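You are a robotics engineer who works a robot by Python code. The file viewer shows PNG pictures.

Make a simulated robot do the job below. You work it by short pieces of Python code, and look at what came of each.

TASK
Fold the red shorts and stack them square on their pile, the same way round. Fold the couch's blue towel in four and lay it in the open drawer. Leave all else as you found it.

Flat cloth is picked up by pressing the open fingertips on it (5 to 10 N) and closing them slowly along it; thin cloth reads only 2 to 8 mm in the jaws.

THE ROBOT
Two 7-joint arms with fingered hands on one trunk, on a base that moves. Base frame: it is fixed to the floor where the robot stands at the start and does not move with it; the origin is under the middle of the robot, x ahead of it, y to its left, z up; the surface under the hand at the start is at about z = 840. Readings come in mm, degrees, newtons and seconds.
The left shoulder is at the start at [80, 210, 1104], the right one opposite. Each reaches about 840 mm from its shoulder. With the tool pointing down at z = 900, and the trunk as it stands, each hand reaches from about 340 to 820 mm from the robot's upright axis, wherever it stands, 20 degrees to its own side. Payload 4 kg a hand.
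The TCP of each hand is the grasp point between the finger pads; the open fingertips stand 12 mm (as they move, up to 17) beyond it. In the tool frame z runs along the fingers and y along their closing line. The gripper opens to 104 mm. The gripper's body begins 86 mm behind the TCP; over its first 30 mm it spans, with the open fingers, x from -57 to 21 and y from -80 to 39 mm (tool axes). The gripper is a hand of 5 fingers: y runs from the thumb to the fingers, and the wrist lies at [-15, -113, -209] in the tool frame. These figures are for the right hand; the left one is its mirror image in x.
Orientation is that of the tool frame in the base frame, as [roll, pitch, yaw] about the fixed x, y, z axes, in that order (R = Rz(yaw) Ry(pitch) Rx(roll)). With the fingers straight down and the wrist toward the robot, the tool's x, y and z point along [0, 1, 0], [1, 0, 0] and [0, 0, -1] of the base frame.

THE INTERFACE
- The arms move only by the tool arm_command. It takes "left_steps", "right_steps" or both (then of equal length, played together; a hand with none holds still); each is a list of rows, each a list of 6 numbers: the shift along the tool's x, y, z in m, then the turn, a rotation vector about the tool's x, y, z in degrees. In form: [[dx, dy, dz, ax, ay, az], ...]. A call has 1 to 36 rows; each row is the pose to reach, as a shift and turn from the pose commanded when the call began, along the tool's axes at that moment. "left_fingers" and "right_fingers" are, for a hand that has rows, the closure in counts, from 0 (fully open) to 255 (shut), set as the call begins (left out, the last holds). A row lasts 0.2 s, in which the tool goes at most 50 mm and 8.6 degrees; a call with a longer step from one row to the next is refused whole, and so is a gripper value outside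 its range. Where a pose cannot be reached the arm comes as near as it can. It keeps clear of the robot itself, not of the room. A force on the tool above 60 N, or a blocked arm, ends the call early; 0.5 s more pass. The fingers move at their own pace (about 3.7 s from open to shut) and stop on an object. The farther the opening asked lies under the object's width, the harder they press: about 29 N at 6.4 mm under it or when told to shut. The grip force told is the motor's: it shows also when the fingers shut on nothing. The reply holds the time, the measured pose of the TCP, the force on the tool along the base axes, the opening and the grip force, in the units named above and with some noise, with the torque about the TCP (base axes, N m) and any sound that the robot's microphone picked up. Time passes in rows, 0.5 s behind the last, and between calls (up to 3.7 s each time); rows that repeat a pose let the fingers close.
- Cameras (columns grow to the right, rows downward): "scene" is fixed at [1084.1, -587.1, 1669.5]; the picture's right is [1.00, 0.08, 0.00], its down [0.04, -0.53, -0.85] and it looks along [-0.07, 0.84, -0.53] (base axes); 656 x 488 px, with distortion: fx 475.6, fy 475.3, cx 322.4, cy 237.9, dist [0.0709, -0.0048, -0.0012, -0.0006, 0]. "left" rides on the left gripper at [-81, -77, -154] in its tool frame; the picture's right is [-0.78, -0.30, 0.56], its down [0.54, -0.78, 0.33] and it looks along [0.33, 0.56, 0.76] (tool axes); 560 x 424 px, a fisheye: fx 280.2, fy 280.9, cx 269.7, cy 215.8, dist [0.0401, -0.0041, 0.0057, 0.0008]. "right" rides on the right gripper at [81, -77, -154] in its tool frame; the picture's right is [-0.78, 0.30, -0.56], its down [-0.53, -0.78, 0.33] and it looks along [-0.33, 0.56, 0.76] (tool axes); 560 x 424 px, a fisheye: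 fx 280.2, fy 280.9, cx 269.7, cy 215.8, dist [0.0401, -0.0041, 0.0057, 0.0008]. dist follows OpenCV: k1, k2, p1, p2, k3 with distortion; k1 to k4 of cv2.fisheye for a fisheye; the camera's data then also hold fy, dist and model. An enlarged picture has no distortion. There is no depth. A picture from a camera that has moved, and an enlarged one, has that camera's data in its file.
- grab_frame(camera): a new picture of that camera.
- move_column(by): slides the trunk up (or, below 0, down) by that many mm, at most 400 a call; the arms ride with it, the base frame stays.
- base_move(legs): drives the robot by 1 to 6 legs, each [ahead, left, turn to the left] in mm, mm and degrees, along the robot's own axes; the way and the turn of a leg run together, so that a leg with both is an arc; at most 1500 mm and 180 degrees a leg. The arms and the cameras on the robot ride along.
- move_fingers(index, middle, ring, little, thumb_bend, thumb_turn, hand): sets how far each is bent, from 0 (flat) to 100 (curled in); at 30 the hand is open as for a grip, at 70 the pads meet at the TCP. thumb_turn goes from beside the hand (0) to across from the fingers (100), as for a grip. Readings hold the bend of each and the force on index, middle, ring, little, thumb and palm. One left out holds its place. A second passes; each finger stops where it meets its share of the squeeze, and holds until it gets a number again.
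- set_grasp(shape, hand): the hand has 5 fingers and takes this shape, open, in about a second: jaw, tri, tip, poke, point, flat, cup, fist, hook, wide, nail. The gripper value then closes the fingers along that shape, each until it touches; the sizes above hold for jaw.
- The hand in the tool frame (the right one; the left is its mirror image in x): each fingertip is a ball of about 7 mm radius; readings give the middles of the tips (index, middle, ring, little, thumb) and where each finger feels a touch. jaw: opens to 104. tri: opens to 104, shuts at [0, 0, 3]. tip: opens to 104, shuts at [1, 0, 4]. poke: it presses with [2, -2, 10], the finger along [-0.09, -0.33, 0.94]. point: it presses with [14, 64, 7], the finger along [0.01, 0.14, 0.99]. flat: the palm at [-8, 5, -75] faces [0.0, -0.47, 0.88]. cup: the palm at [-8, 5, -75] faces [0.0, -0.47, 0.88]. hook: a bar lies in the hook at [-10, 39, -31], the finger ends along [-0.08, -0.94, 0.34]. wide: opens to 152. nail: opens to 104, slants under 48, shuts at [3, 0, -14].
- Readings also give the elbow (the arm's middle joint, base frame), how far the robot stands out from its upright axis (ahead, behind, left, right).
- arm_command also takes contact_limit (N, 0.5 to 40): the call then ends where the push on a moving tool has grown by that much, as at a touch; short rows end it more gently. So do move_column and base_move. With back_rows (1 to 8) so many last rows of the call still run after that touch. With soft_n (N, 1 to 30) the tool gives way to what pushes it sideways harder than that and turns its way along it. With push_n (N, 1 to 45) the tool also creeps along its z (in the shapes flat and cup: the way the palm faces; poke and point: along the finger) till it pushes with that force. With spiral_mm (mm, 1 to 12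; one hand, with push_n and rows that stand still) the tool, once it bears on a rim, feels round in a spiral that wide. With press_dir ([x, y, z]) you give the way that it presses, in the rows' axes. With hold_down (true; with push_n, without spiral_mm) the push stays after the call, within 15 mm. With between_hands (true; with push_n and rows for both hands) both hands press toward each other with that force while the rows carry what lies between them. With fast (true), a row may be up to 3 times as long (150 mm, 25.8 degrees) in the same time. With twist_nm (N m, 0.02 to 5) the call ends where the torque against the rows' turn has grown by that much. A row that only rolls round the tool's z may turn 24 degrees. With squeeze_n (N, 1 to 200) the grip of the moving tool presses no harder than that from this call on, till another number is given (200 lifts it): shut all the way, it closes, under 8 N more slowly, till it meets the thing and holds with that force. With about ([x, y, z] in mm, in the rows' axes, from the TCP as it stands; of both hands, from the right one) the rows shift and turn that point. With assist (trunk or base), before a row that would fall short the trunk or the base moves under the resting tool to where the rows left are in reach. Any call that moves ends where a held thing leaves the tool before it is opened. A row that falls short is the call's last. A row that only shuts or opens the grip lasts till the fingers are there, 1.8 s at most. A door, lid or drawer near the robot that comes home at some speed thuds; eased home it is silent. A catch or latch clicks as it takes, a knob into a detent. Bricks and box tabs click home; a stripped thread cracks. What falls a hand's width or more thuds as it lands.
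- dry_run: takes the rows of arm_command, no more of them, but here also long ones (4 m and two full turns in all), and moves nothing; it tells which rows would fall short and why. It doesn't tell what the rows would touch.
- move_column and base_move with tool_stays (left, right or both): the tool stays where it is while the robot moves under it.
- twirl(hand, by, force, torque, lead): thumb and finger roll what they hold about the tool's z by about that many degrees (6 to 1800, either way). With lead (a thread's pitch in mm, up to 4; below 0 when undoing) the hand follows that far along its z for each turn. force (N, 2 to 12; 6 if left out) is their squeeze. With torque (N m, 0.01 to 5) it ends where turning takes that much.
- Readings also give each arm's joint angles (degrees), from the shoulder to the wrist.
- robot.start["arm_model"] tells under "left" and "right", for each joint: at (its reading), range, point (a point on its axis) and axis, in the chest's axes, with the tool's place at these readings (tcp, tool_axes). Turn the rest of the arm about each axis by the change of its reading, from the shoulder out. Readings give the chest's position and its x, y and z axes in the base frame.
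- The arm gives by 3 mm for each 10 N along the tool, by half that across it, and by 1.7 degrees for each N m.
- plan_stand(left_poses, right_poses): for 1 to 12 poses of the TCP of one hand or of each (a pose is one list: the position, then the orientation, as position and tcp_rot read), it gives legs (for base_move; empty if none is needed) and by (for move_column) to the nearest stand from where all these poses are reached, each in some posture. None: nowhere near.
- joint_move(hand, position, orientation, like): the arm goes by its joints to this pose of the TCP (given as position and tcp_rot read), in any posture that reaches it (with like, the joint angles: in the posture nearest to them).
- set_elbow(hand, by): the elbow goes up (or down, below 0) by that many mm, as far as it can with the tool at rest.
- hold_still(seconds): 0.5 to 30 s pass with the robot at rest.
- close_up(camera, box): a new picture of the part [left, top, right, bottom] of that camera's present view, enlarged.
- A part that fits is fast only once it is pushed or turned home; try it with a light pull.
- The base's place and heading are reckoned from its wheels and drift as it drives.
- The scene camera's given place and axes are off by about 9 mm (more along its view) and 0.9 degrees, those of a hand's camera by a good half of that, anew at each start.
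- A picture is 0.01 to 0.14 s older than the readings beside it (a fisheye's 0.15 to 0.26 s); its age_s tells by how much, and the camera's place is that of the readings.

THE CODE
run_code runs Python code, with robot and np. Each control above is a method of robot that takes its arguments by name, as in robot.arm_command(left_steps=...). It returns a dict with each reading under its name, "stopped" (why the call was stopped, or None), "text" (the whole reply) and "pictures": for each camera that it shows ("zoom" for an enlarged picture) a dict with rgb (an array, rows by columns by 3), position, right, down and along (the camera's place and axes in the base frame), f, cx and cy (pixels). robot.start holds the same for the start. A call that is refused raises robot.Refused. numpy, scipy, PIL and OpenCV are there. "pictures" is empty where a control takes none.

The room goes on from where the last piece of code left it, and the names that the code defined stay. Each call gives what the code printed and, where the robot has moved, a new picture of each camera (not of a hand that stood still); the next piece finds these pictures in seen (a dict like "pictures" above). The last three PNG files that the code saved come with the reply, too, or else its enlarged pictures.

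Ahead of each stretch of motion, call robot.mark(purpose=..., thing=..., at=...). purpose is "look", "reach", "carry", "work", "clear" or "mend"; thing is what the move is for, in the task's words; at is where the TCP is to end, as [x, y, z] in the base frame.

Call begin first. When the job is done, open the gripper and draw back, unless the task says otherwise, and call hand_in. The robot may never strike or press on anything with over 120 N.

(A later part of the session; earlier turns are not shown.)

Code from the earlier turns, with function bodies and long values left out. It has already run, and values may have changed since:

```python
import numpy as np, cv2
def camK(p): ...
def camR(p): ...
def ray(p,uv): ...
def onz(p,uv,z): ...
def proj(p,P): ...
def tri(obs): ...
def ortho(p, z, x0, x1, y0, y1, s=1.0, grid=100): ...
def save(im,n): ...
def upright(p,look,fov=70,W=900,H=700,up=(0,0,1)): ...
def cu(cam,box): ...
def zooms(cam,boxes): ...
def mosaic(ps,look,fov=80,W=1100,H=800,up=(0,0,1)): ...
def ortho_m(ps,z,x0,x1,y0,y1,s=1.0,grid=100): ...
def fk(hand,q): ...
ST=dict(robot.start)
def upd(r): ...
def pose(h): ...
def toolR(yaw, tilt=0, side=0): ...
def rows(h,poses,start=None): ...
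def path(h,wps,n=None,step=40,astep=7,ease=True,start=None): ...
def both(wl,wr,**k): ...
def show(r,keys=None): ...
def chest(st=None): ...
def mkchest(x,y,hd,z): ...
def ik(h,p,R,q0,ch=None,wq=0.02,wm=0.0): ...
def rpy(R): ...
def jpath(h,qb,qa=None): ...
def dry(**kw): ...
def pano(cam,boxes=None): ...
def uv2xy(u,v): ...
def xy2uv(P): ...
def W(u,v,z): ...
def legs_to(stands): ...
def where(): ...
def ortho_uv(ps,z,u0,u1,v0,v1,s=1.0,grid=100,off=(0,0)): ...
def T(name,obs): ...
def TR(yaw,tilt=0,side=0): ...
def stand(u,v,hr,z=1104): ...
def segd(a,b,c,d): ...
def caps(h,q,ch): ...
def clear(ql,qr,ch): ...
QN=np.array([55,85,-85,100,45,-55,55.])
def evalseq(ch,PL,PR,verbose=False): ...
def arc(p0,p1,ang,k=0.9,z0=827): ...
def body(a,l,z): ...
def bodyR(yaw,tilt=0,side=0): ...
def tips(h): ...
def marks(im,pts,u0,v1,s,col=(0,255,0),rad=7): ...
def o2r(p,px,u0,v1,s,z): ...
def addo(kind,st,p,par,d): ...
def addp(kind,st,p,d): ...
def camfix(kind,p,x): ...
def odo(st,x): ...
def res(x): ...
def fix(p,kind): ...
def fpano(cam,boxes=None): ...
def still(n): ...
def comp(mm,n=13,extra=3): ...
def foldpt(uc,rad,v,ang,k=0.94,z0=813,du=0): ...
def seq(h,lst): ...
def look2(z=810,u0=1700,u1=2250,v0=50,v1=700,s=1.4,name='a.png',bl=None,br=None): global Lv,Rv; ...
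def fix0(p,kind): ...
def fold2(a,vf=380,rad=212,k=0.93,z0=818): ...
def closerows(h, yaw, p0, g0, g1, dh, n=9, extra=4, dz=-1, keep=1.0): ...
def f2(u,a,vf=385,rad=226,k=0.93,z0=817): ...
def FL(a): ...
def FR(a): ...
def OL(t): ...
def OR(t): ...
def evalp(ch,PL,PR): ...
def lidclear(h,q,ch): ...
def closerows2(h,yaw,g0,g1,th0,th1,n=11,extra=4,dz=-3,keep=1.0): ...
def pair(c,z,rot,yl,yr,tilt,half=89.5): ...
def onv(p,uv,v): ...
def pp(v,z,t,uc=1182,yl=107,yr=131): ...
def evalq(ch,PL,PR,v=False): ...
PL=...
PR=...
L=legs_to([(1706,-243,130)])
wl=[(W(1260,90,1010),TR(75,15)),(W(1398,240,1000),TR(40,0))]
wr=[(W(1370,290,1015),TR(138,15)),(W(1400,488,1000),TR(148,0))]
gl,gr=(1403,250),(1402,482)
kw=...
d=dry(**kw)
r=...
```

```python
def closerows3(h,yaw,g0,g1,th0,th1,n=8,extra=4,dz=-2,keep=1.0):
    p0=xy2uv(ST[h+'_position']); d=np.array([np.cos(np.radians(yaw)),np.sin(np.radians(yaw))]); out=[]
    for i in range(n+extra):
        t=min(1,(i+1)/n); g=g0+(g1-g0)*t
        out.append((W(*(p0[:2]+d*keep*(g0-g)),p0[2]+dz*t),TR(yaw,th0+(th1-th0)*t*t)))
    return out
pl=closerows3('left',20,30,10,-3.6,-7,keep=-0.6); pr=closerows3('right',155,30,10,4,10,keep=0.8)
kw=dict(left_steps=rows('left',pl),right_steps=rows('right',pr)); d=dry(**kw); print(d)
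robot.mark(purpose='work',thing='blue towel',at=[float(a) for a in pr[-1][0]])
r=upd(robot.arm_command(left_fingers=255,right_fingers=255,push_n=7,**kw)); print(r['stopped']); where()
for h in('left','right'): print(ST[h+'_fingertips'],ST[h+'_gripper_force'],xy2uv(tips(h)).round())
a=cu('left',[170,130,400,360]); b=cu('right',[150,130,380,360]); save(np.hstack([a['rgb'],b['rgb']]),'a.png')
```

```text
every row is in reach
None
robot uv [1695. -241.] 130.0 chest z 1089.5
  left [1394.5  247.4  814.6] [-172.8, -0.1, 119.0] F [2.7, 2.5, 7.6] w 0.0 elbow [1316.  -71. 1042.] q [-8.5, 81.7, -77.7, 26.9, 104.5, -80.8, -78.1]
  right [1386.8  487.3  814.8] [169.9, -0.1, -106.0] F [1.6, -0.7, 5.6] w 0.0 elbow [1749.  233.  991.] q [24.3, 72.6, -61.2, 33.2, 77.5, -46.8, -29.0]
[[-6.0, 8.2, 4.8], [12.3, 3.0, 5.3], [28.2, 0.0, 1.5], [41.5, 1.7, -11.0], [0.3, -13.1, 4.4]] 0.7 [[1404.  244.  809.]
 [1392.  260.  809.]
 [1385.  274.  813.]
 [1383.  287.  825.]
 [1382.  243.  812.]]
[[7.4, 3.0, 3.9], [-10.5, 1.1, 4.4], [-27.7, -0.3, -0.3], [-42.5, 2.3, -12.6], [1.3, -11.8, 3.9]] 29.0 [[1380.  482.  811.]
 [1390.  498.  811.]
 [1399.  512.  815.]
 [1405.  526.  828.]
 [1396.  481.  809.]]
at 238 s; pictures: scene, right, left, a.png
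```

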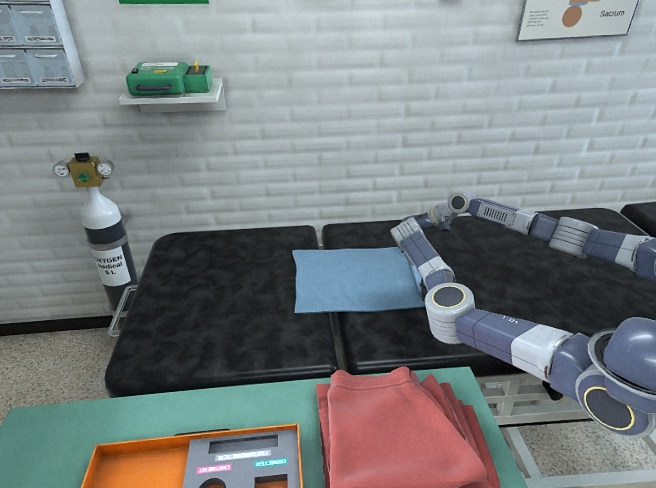

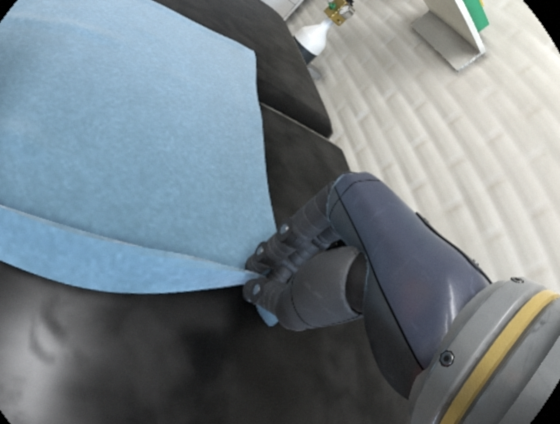

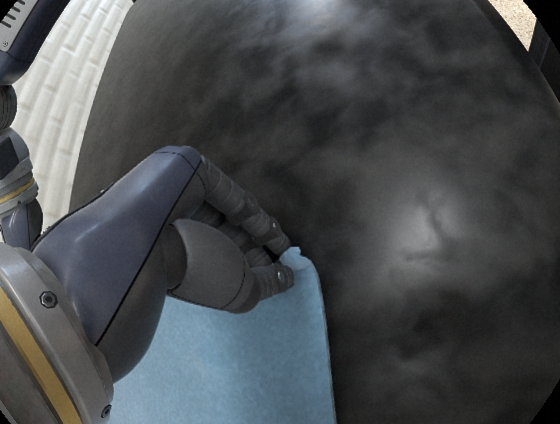

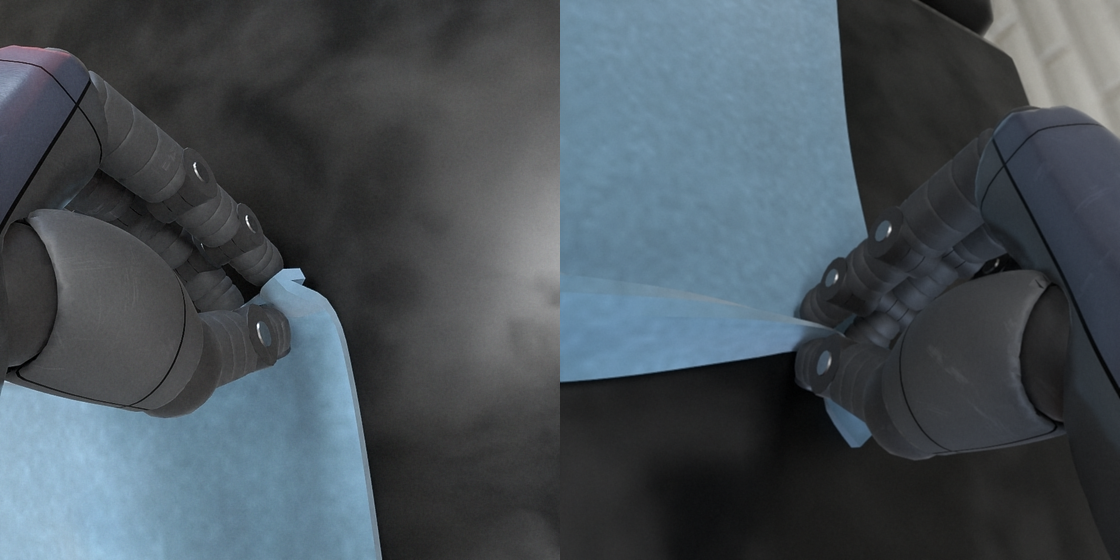

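```python
robot.mark(purpose='work',thing='blue towel',at=[float(a) for a in W(1430,472,850)])
p0l,p0r=pose('left'),pose('right')
pl=[p0l,p0l]+path('left',[(W(1436,232,850),TR(20,-3))],n=5); pr=[p0r,p0r]+path('right',[(W(1429,472,850),TR(155,8))],n=5)
r=upd(robot.arm_command(left_steps=rows('left',pl),right_steps=rows('right',pr))); print(r['stopped']); where()
for h in('left','right'): print(ST[h+'_fingertips'],ST[h+'_gripper_force'])
a=cu('left',[170,130,400,360]); b=cu('right',[150,130,380,360]); save(np.hstack([a['rgb'],b['rgb']]),'a.png')
```

```text
None
robot uv [1695. -241.] 130.0 chest z 1089.4
  left [1432.9  230.4  844.2] [-176.5, 0.2, 118.7] F [-0.5, 2.2, -2.8] w 0.0 elbow [1294.  -90. 1040.] q [-3.0, 81.4, -75.6, 42.7, 104.4, -79.9, -68.0]
  right [1429.   472.1  845.8] [171.8, -0.2, -106.1] F [-0.3, -1.5, -0.6] w 0.0 elbow [1799.  240.  990.] q [34.3, 72.4, -63.0, 49.2, 73.4, -54.2, -20.2]
[[-5.6, 5.7, 5.2], [13.0, 1.5, 4.6], [28.2, 0.0, 1.5], [41.5, 1.7, -11.0], [-0.1, -8.9, 3.4]] 28.8
[[7.4, 3.0, 3.9], [-12.0, -0.2, 4.0], [-27.7, -0.3, -0.3], [-42.5, 2.3, -12.6], [1.3, -11.8, 3.9]] 28.4
at 240 s; pictures: scene, right, left, a.png
```

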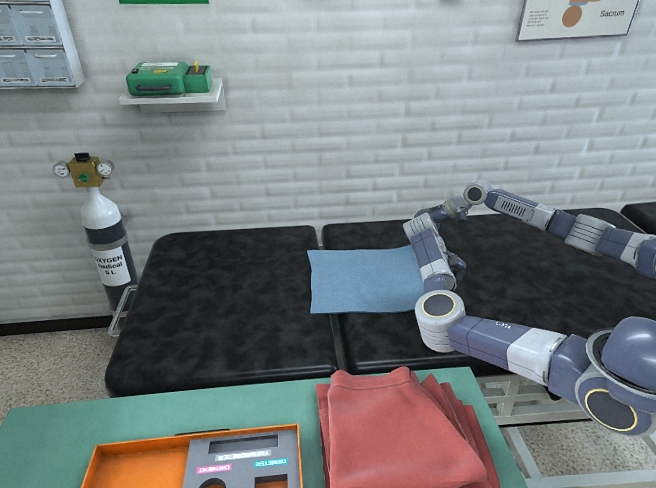

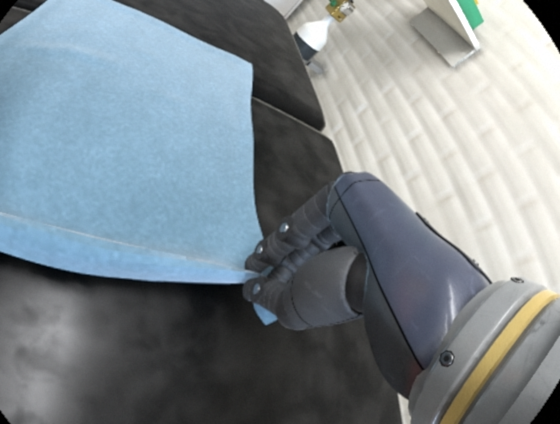

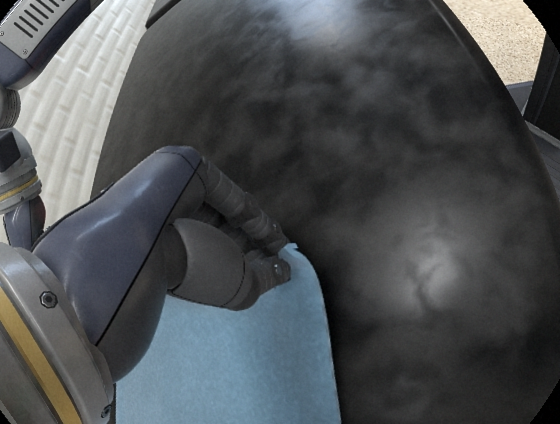

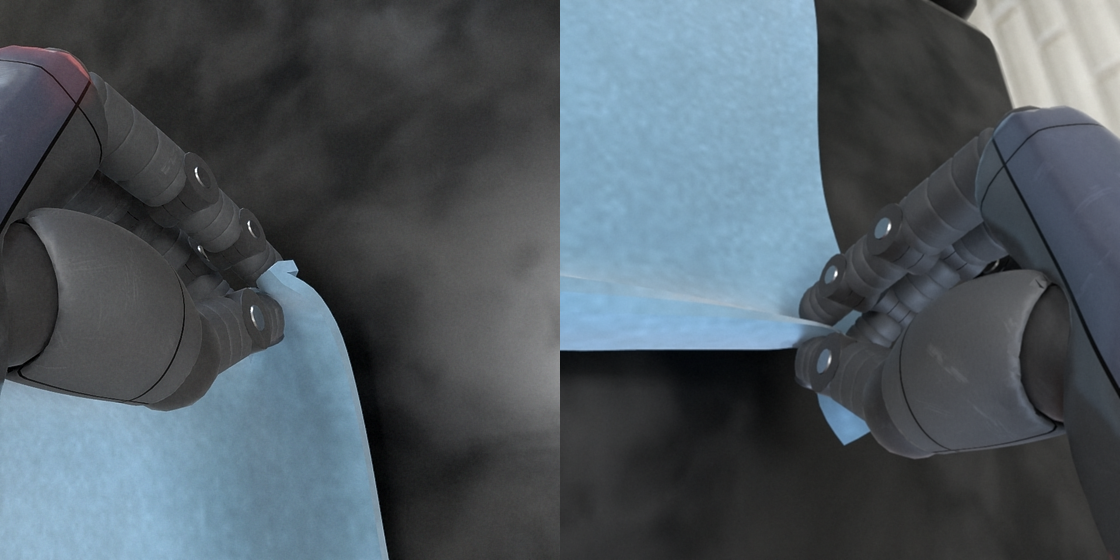

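```python
def tp(u,v,z,tl=0,tr=5,sr=0,yl=20,yr=155,sp=238): return (W(u+4,v,z),TR(yl,tl)),(W(u,v+sp,z),TR(yr,tr,sr))
ws=[tp(1500,185,855,-2,7),tp(1580,160,870,0,6),tp(1680,157,910,2,5),tp(1765,157,960,4,4)]
ws2=[tp(1665,157,985,8,2),tp(1560,157,925,15,0),tp(1500,157,835,22,-5)]
kw=both([w[0] for w in ws],[w[1] for w in ws],step=24); d=dry(**kw); print(len(kw['left_steps']),d)
print(dry(**both([w[0] for w in ws+ws2],[w[1] for w in ws+ws2],n=36)))
if d.startswith('every'):
    robot.mark(purpose='work',thing='blue towel',at=[float(a) for a in ws[-1][1][0]])
    r=upd(robot.arm_command(**kw)); print(r['stopped']); where()
    look2(z=806,u0=1350,u1=1900,v0=50,v1=550,s=1.3)
    c=cu('scene',[380,180,656,386]); save(c['rgb'],'b.png')
```

```text
20 every row is in reach
every row is in reach
None
robot uv [1695. -241.] 130.0 chest z 1090.1
  left [1769.8  158.6  960.4] [176.1, 0.0, 119.1] F [1.9, 1.4, -1.4] w 0.0 elbow [1395.  -28. 1091.] q [-25.9, 91.1, -75.9, 68.9, 96.9, -63.9, -16.7]
  right [1764.5  395.2  961.6] [176.0, 0.1, -105.8] F [0.6, -0.7, 0.6] w 0.0 elbow [2024.  143.  997.] q [85.6, 74.2, -54.8, 86.4, 91.1, -87.3, -29.8]
at 245 s; pictures: scene, right, left, a.png, b.png
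```

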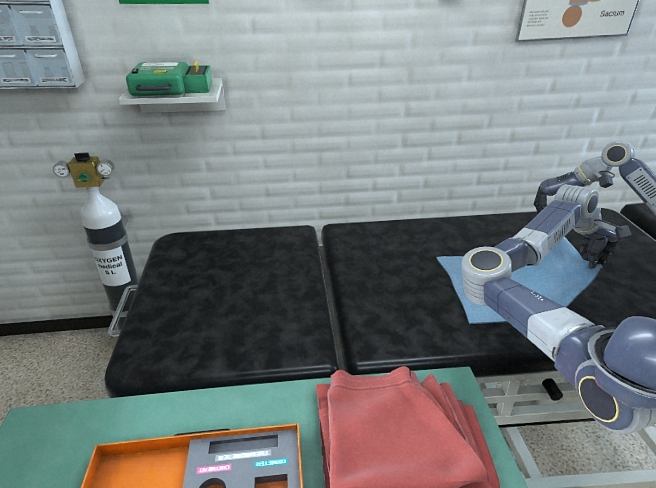

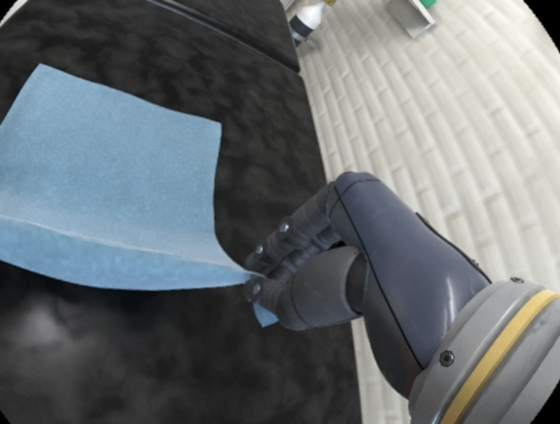

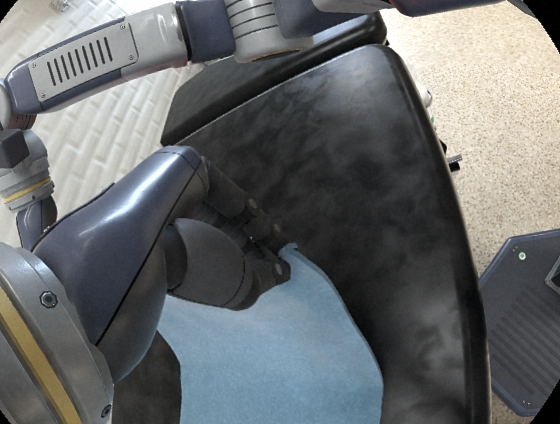

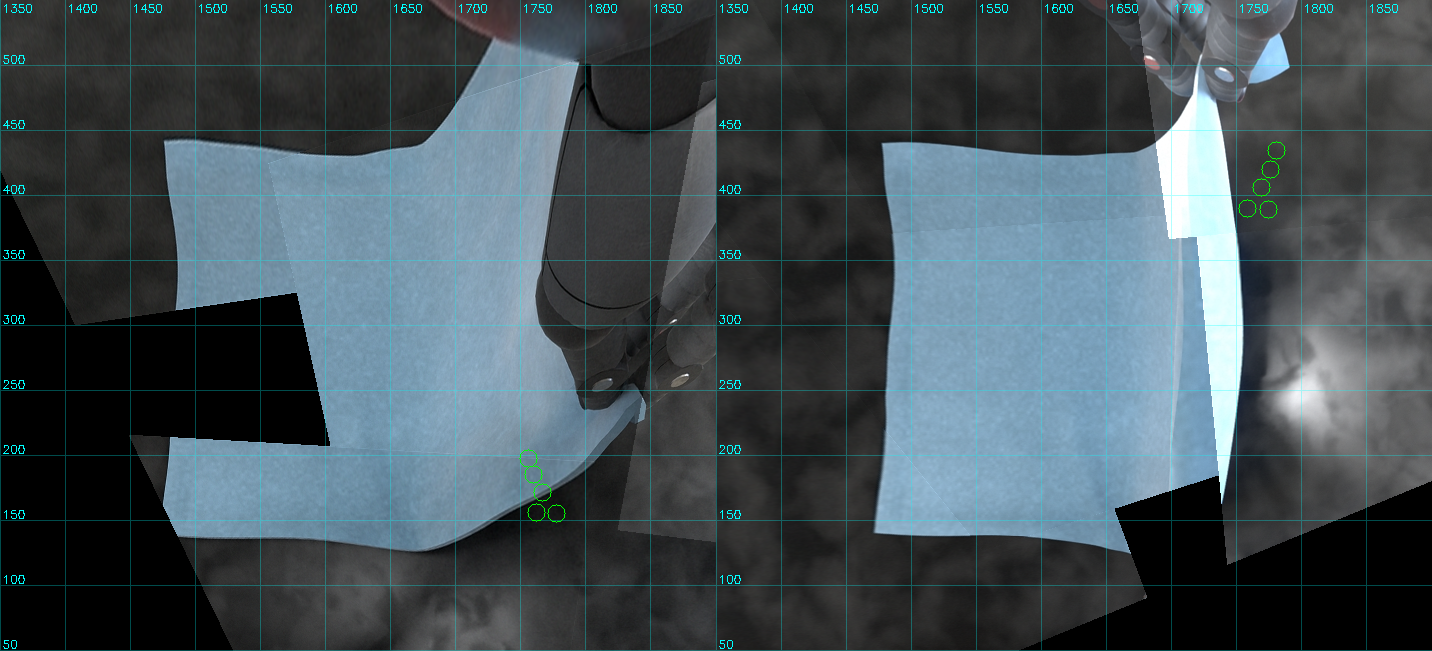

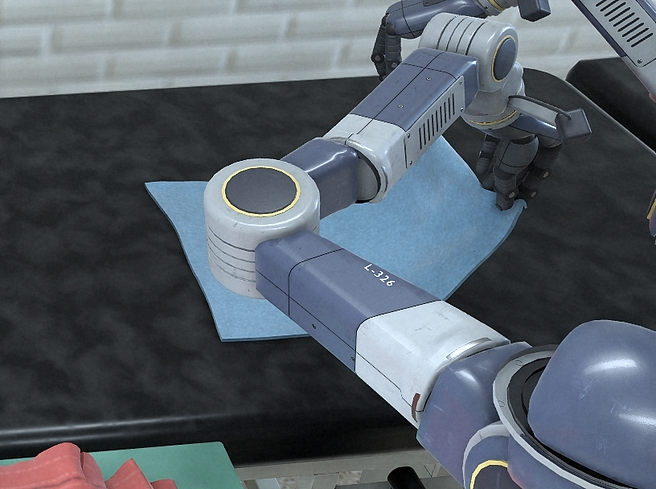

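```python
ws=[tp(1720,159,974,6,3),tp(1672,161,981,8,2),tp(1615,163,968,10,1),tp(1560,165,932,12,0),tp(1522,167,875,14,-3),tp(1513,167,850,15,-4)]
kw=both([w[0] for w in ws],[w[1] for w in ws],step=22); d=dry(**kw); print(len(kw['left_steps']),d)
if d.startswith('every'):
    robot.mark(purpose='work',thing='blue towel',at=[float(a) for a in ws[-1][1][0]])
    r=upd(robot.arm_command(**kw)); print(r['stopped']); where()
    look2(z=808,u0=1400,u1=1800,v0=80,v1=520,s=1.7)
    c=cu('scene',[400,210,600,360]); save(c['rgb'],'b.png')
```

```text
18 every row is in reach
None
robot uv [1695. -241.] 130.0 chest z 1089.5
  left [1516.8  165.7  848.9] [165.0, -0.1, 118.9] F [0.0, 1.5, -0.7] w 0.0 elbow [1261. -158.  968.] q [11.5, 67.2, -72.3, 73.2, 105.7, -68.7, -59.2]
  right [1513.2  405.1  848.9] [-176.1, 0.1, -105.9] F [-0.7, 0.6, -0.1] w 0.0 elbow [1870.  236. 1003.] q [48.4, 74.3, -72.2, 71.6, 72.8, -68.2, -7.0]
at 250 s; pictures: scene, right, left, a.png, b.png
```

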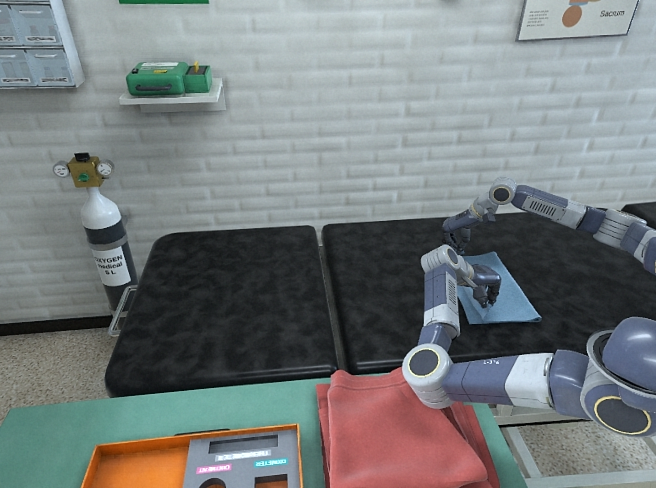

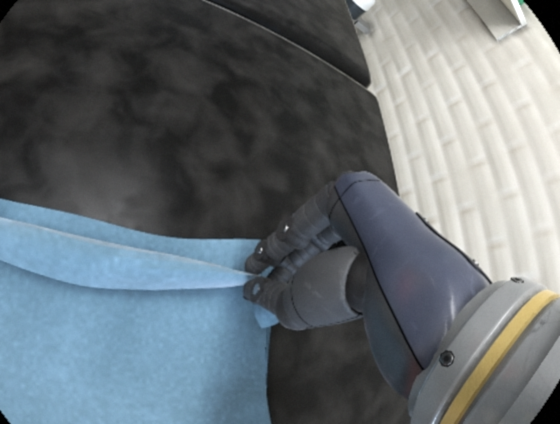

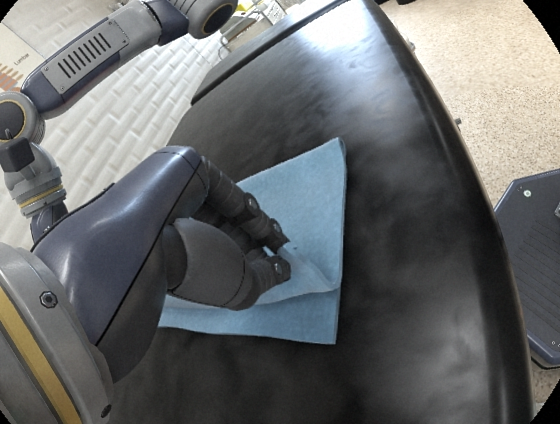

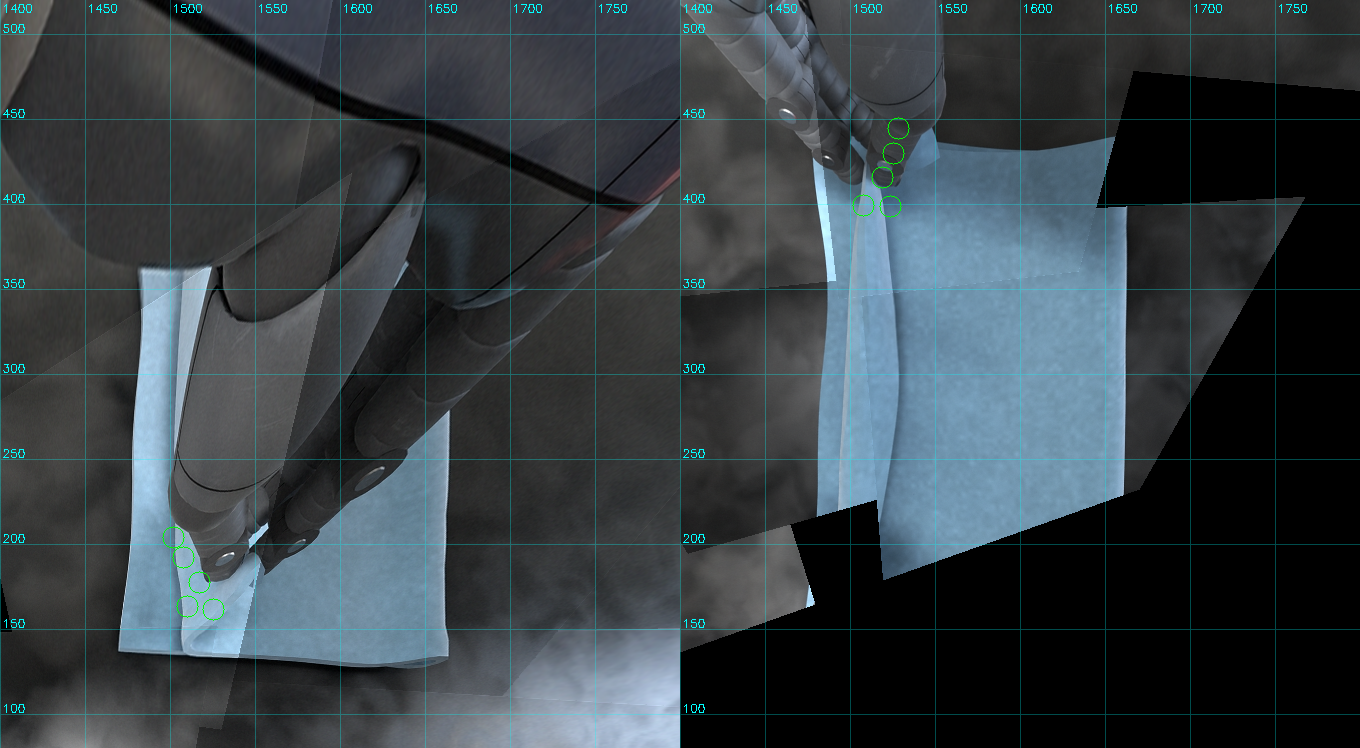

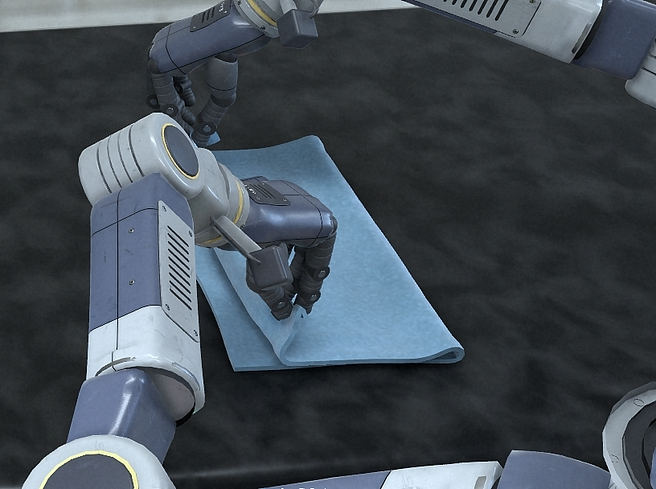

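```python
robot.mark(purpose='work',thing='blue towel',at=[float(a) for a in W(1496,405,824)])
r=upd(robot.set_elbow(hand='left',by=90)); print(r['stopped']); where()
w=tp(1494,167,824,10,-4)
r=upd(robot.arm_command(**both([w[0]],[w[1]],step=10))); print(r['stopped']); where()
c=cu('scene',[400,210,600,360]); a=cu('left',[170,130,400,360]); b=cu('right',[150,130,380,360]); save(np.hstack([a['rgb'],b['rgb']]),'a.png'); save(c['rgb'],'b.png')
```

```text
None
robot uv [1695. -241.] 130.0 chest z 1090.1
  left [1516.7  166.   849.4] [164.7, 0.1, 118.9] F [-0.2, 0.8, -0.9] w 0.0 elbow [1236. -152. 1051.] q [13.4, 82.2, -93.6, 73.0, 130.8, -55.3, -67.7]
  right [1513.2  405.3  849. ] [-176.1, 0.1, -105.9] F [-0.7, 0.2, -0.3] w 0.0 elbow [1870.  236. 1003.] q [48.4, 74.2, -72.2, 71.5, 72.8, -68.1, -7.0]
None
robot uv [1695. -241.] 130.0 chest z 1089.6
  left [1497.8  166.8  824.7] [170.2, 0.1, 119.3] F [-1.7, 0.2, -1.4] w 0.0 elbow [1239. -147. 1057.] q [12.2, 83.3, -96.9, 70.5, 128.8, -55.8, -67.4]
  right [1494.3  405.6  823.9] [-176.0, 0.0, -106.4] F [-0.5, -0.3, -0.6] w 0.0 elbow [1854.  237.  992.] q [45.1, 72.2, -73.3, 68.3, 70.4, -65.2, -6.4]
at 252 s; pictures: scene, right, left, a.png, b.png
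```

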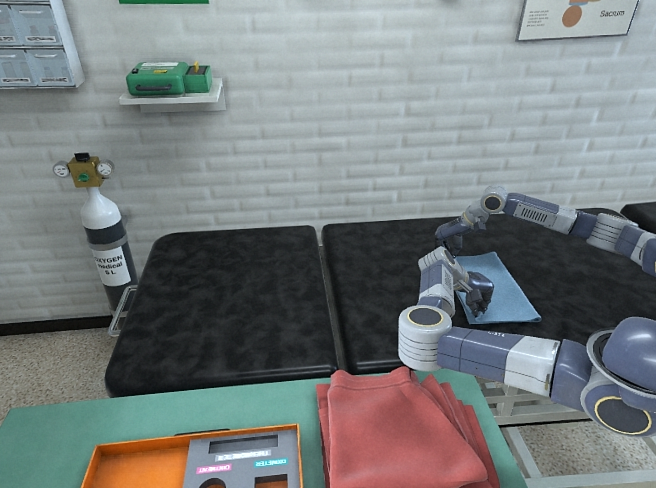

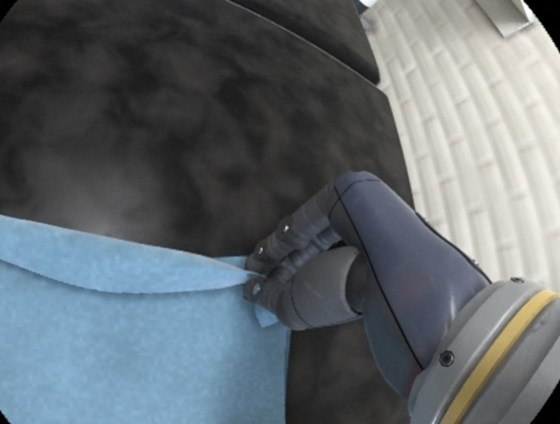

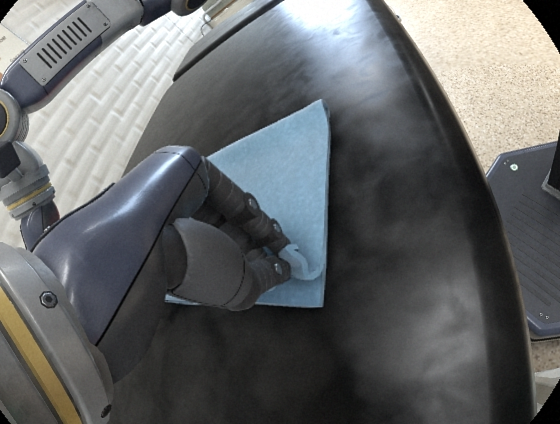

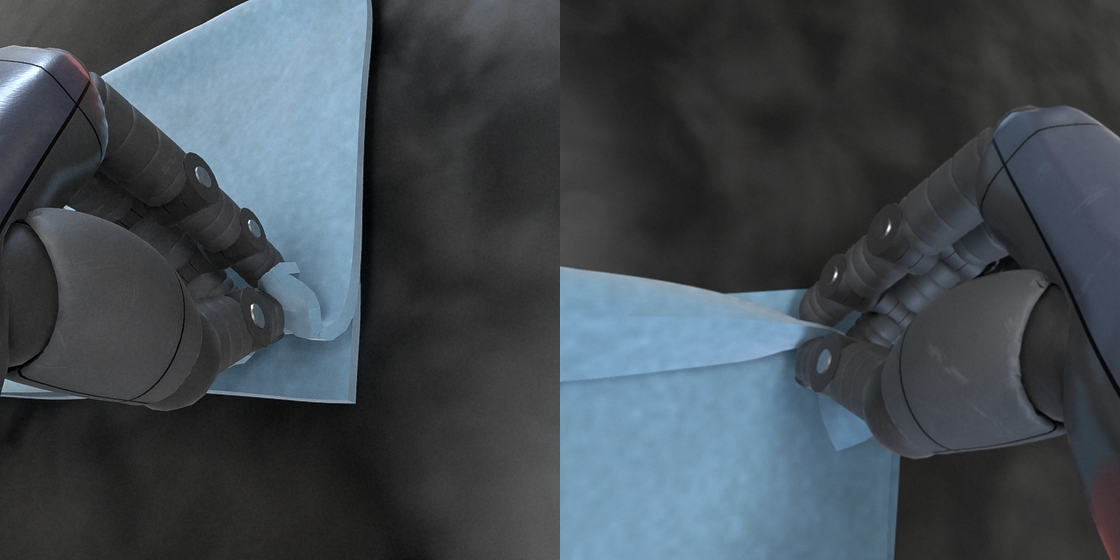

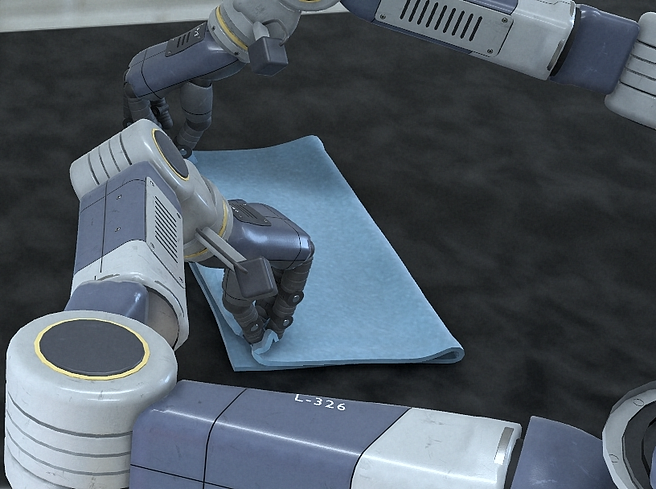

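```python
prm=((0,0),(1,0),(5,0),(12,0),(21,0),(31,0),(41,1),(50,5),(55,22),(54,50),(48,78),(42,92))
ws=[tp(1494-a,167,824+b,10-6*b/92,-4+4*b/92) for a,b in prm]
kw=dict(left_steps=rows('left',[w[0] for w in ws]),right_steps=rows('right',[w[1] for w in ws])); d=dry(**kw); print(d)
if d.startswith('every'):
    robot.mark(purpose='clear',thing='blue towel',at=[float(a) for a in ws[-1][1][0]])
    r=upd(robot.arm_command(left_fingers=190,right_fingers=190,**kw)); print(r['stopped']); where()
    look2(z=809,u0=1400,u1=1800,v0=80,v1=520,s=1.7)
    c=cu('scene',[400,210,600,360]); save(c['rgb'],'b.png')
```

```text
every row is in reach
None
robot uv [1695. -241.] 130.0 chest z 1089.5
  left [1455.8  166.7  915.6] [175.8, 0.0, 119.1] F [0.4, 0.1, -1.9] w 28.7 elbow [1237. -151. 1123.] q [13.3, 96.2, -93.1, 68.3, 132.7, -67.2, -62.9]
  right [1450.8  404.3  916.4] [-179.5, 0.0, -105.9] F [0.1, -0.1, -0.2] w 25.5 elbow [1823.  251. 1038.] q [38.9, 81.6, -67.6, 65.6, 74.1, -69.8, -2.9]
at 255 s; pictures: scene, right, left, a.png, b.png
```

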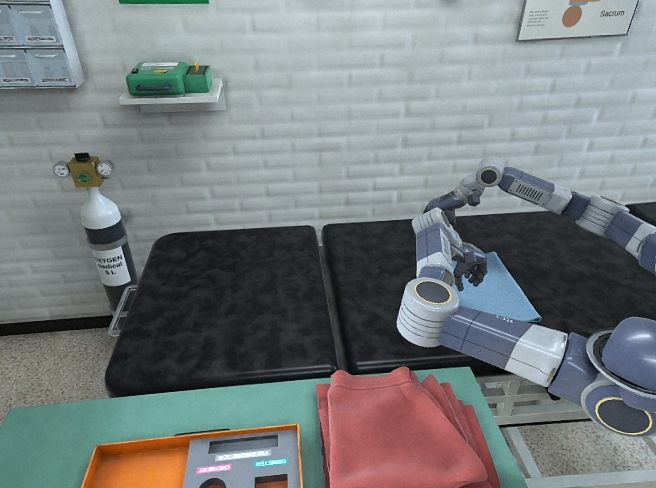

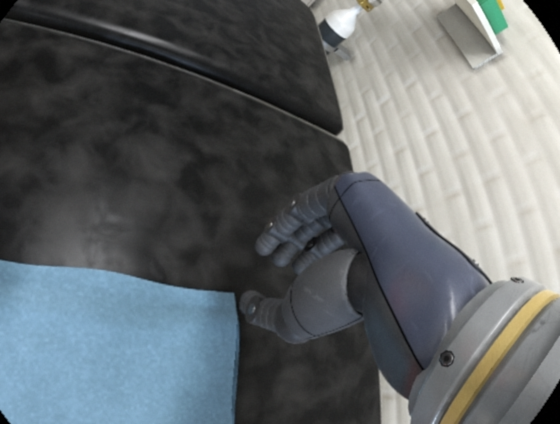

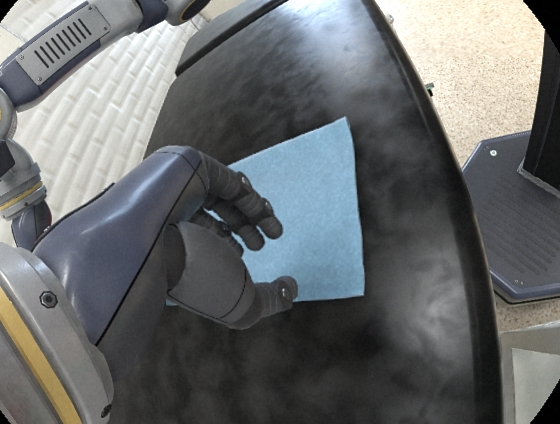

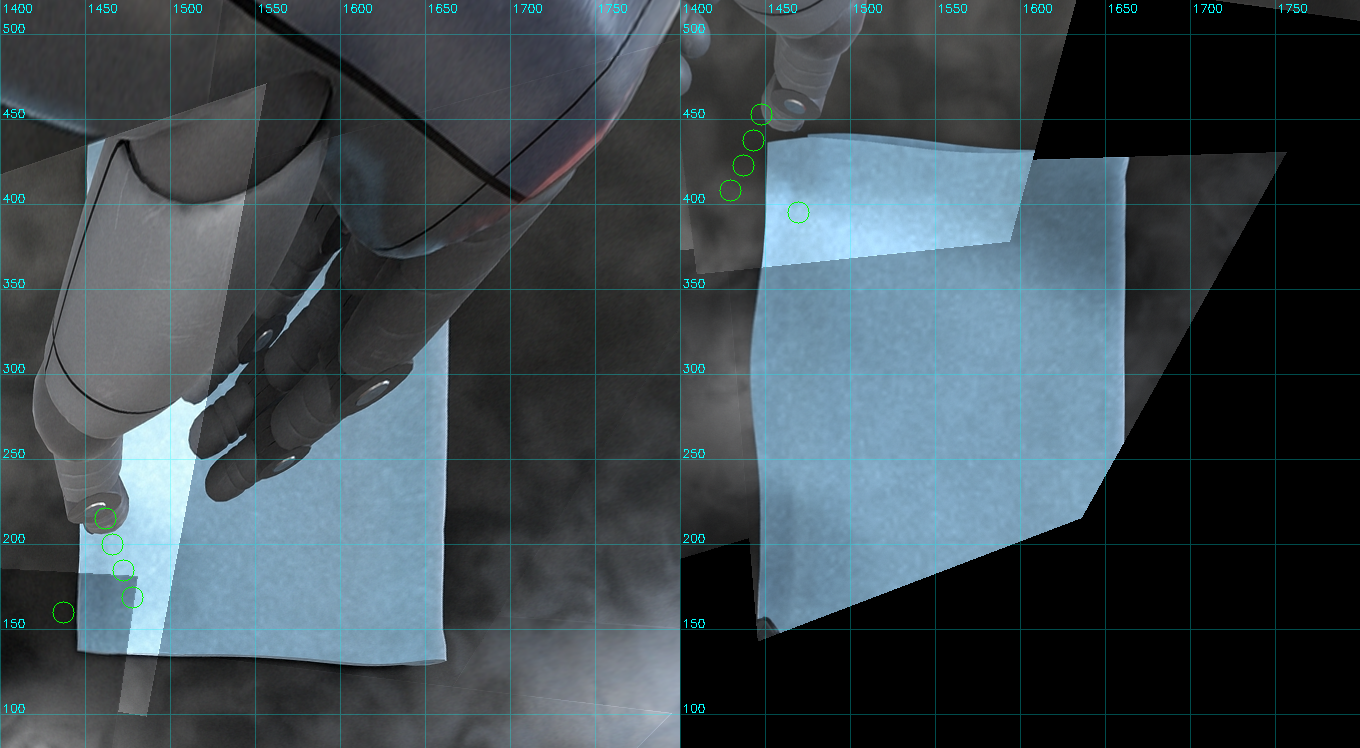

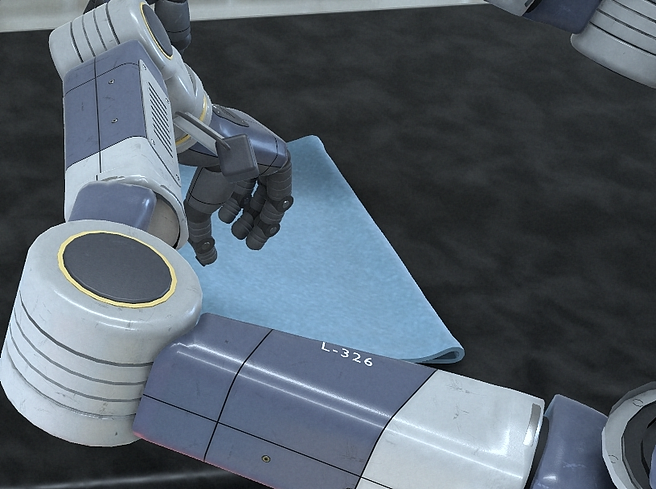

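```python
where()
```

```text
robot uv [1695. -241.] 130.0 chest z 1089.5
  left [1455.8  166.7  915.6] [175.8, 0.0, 119.1] F [0.4, 0.1, -1.9] w 28.7 elbow [1237. -151. 1123.] q [13.3, 96.2, -93.1, 68.3, 132.7, -67.2, -62.9]
  right [1450.8  404.3  916.4] [-179.5, 0.0, -105.9] F [0.1, -0.1, -0.2] w 25.5 elbow [1823.  251. 1038.] q [38.9, 81.6, -67.6, 65.6, 74.1, -69.8, -2.9]
at 255 s; pictures: none, as the robot has not moved
```

```python
look2(806,1350,1800,50,520,1.5)
sc=robot.grab_frame(camera='scene')['pictures']['scene']
save(cv2.resize(sc['rgb'],None,fx=2,fy=2,interpolation=cv2.INTER_CUBIC),'b.png')
l=robot.grab_frame(camera='left')['pictures']['left']; r=robot.grab_frame(camera='right')['pictures']['right']
save(np.hstack([l['rgb'],r['rgb']]),'c.png')
print(QN)
```

```text
[ 55.  85. -85. 100.  45. -55.  55.]
at 255 s; pictures: a.png, b.png, c.png
```

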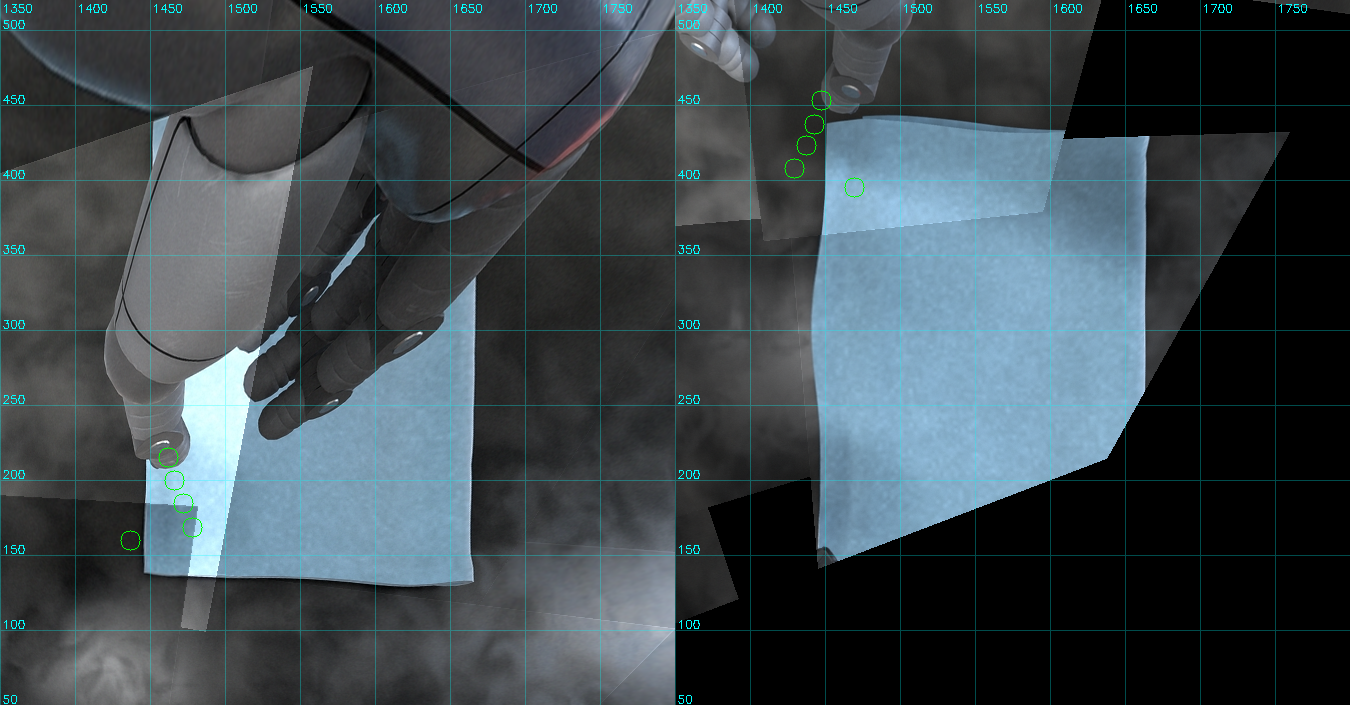

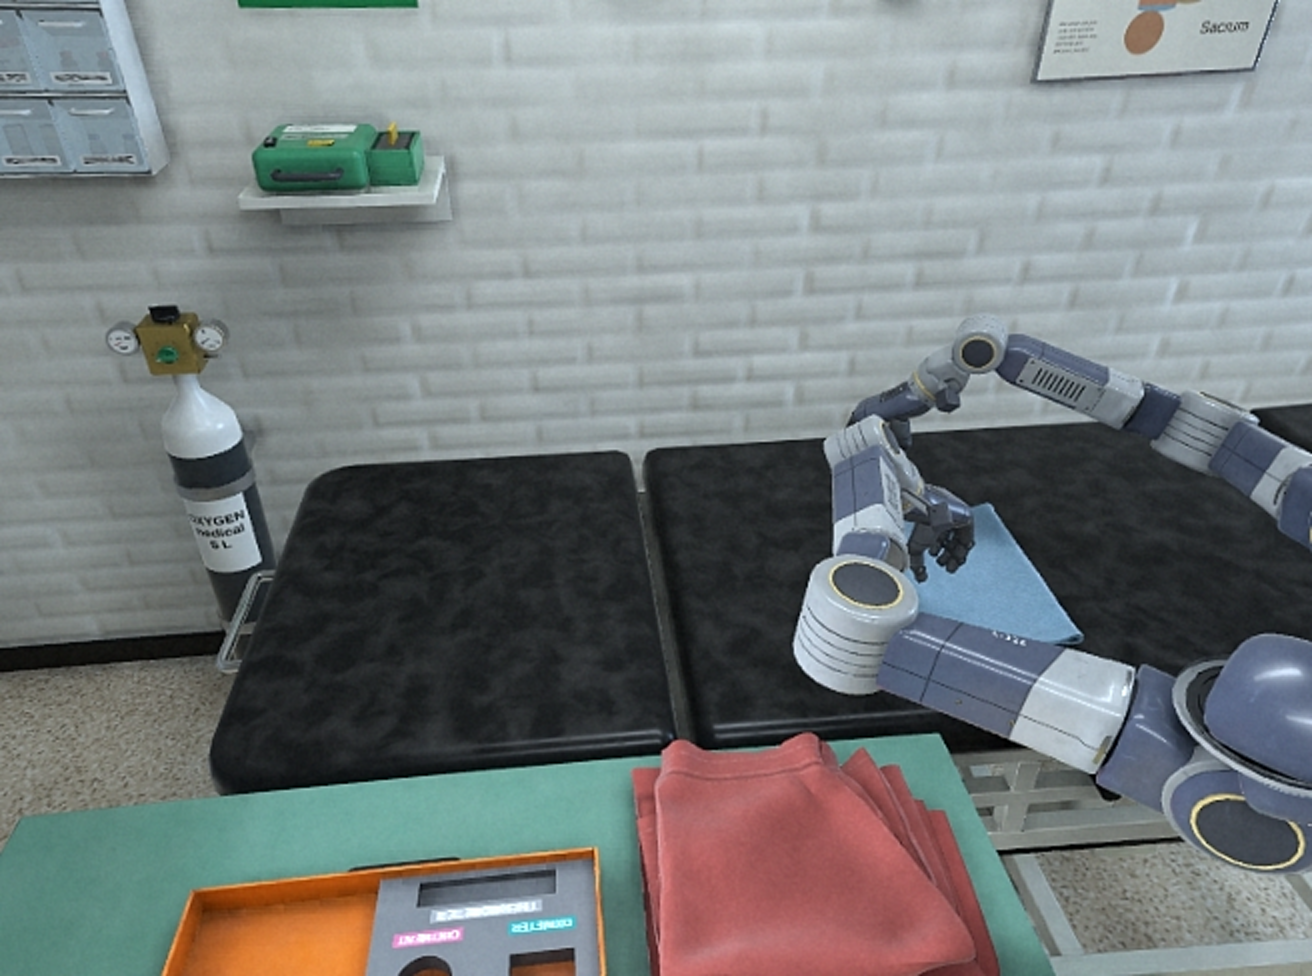

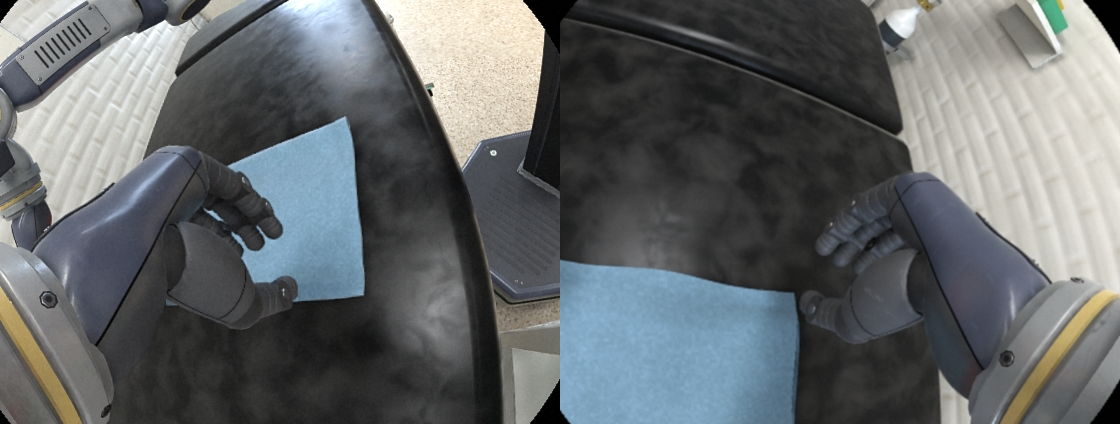

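```python
def foldposes(yl,yr,ul,ur,tend):
    seq=[(415,816,-5),(400,860,0),(300,915,tend*0.4),(215,860,tend*0.8),(200,826,tend),(150,835,tend)]
    return [(W(ul,v,z),TR(yl,t)) for v,z,t in seq],[(W(ur,v,z),TR(yr,t)) for v,z,t in seq]
for (u,v,h) in [(1700,-240,100),(1700,-280,100),(1700,-320,100),(1700,-280,110),(1700,-320,110),(1700,-300,90),(1695,-241,130),(1700,-320,125)]:
  for z in (1090,):
    for yl,yr in [(65,115),(70,125)]:
      for tend in (5,20):
        PL,PR=foldposes(yl,yr,1500,1636,tend)
        print(u,v,h,z,yl,yr,tend,evalq(stand(u,v,h,z),PL,PR))
```

```text
1700 -240 100 1090 65 115 5 {'err': 0, 'el': 44.9, 'clear': -7, 'marg': 23.5}
1700 -240 100 1090 65 115 20 {'err': 0, 'el': 44.9, 'clear': -7, 'marg': 19.4}
1700 -240 100 1090 70 125 5 {'err': 0, 'el': 47.0, 'clear': 2, 'marg': 22.0}
1700 -240 100 1090 70 125 20 {'err': 0, 'el': 47.0, 'clear': 2, 'marg': 17.3}
1700 -280 100 1090 65 115 5 {'err': 0.1, 'el': 23.8, 'clear': -7, 'marg': 21.8}
1700 -280 100 1090 65 115 20 {'err': 0.1, 'el': 23.8, 'clear': -7, 'marg': 21.8}
1700 -280 100 1090 70 125 5 {'err': 0.1, 'el': 27.0, 'clear': 2, 'marg': 25.0}
1700 -280 100 1090 70 125 20 {'err': 0.1, 'el': 27.0, 'clear': 2, 'marg': 23.8}
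1700 -320 100 1090 65 115 5 {'err': 14.5, 'el': 3.0, 'clear': -6, 'marg': 1.0}
1700 -320 100 1090 65 115 20 {'err': 14.5, 'el': 3.0, 'clear': -6, 'marg': 1.0}
1700 -320 100 1090 70 125 5 {'err': 11.1, 'el': 3.0, 'clear': 1, 'marg': 1.0}
1700 -320 100 1090 70 125 20 {'err': 11.1, 'el': 3.0, 'clear': 1, 'marg': 1.0}
1700 -280 110 1090 65 115 5 {'err': 13.3, 'el': 3.0, 'clear': -7, 'marg': 1.0}
1700 -280 110 1090 65 115 20 {'err': 13.3, 'el': 3.0, 'clear': -7, 'marg': 1.0}
1700 -280 110 1090 70 125 5 {'err': 9.9, 'el': 3.0, 'clear': 0, 'marg': 1.0}
1700 -280 110 1090 70 125 20 {'err': 9.9, 'el': 3.0, 'clear': 0, 'marg': 1.0}
1700 -320 110 1090 65 115 5 {'err': 42.7, 'el': 3.0, 'clear': 5, 'marg': 1.0}
1700 -320 110 1090 65 115 20 {'err': 42.7, 'el': 3.0, 'clear': 5, 'marg': 1.0}
1700 -320 110 1090 70 125 5 {'err': 39.5, 'el': 3.0, 'clear': 9, 'marg': 1.0}
1700 -320 110 1090 70 125 20 {'err': 39.5, 'el': 3.0, 'clear': 9, 'marg': 1.0}
1700 -300 90 1090 65 115 5 {'err': 3.2, 'el': 3.0, 'clear': -6, 'marg': 1.0}
1700 -300 90 1090 65 115 20 {'err': 3.2, 'el': 3.0, 'clear': -6, 'marg': 1.0}
1700 -300 90 1090 70 125 5 {'err': 6.9, 'el': 3.0, 'clear': 7, 'marg': 1.0}
1700 -300 90 1090 70 125 20 {'err': 6.9, 'el': 3.0, 'clear': 7, 'marg': 1.0}
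1695 -241 130 1090 65 115 5 {'err': 40.8, 'el': 3.0, 'clear': 4, 'marg': 1.0}
1695 -241 130 1090 65 115 20 {'err': 40.8, 'el': 3.0, 'clear': 4, 'marg': 1.0}
1695 -241 130 1090 70 125 5 {'err': 37.5, 'el': 3.0, 'clear': 7, 'marg': 1.0}
1695 -241 130 1090 70 125 20 {'err': 37.5, 'el': 3.0, 'clear': 7, 'marg': 1.0}
1700 -320 125 1090 65 115 5 {'err': 86.5, 'el': 3.0, 'clear': 8, 'marg': 1.0}
1700 -320 125 1090 65 115 20 {'err': 86.5, 'el': 3.0, 'clear': 22, 'marg': 1.0}
1700 -320 125 1090 70 125 5 {'err': 83.4, 'el': 3.0, 'clear': 20, 'marg': 1.0}
1700 -320 125 1090 70 125 20 {'err': 83.4, 'el': 3.0, 'clear': 30, 'marg': 1.0}
at 255 s; pictures: none, as the robot has not moved
```

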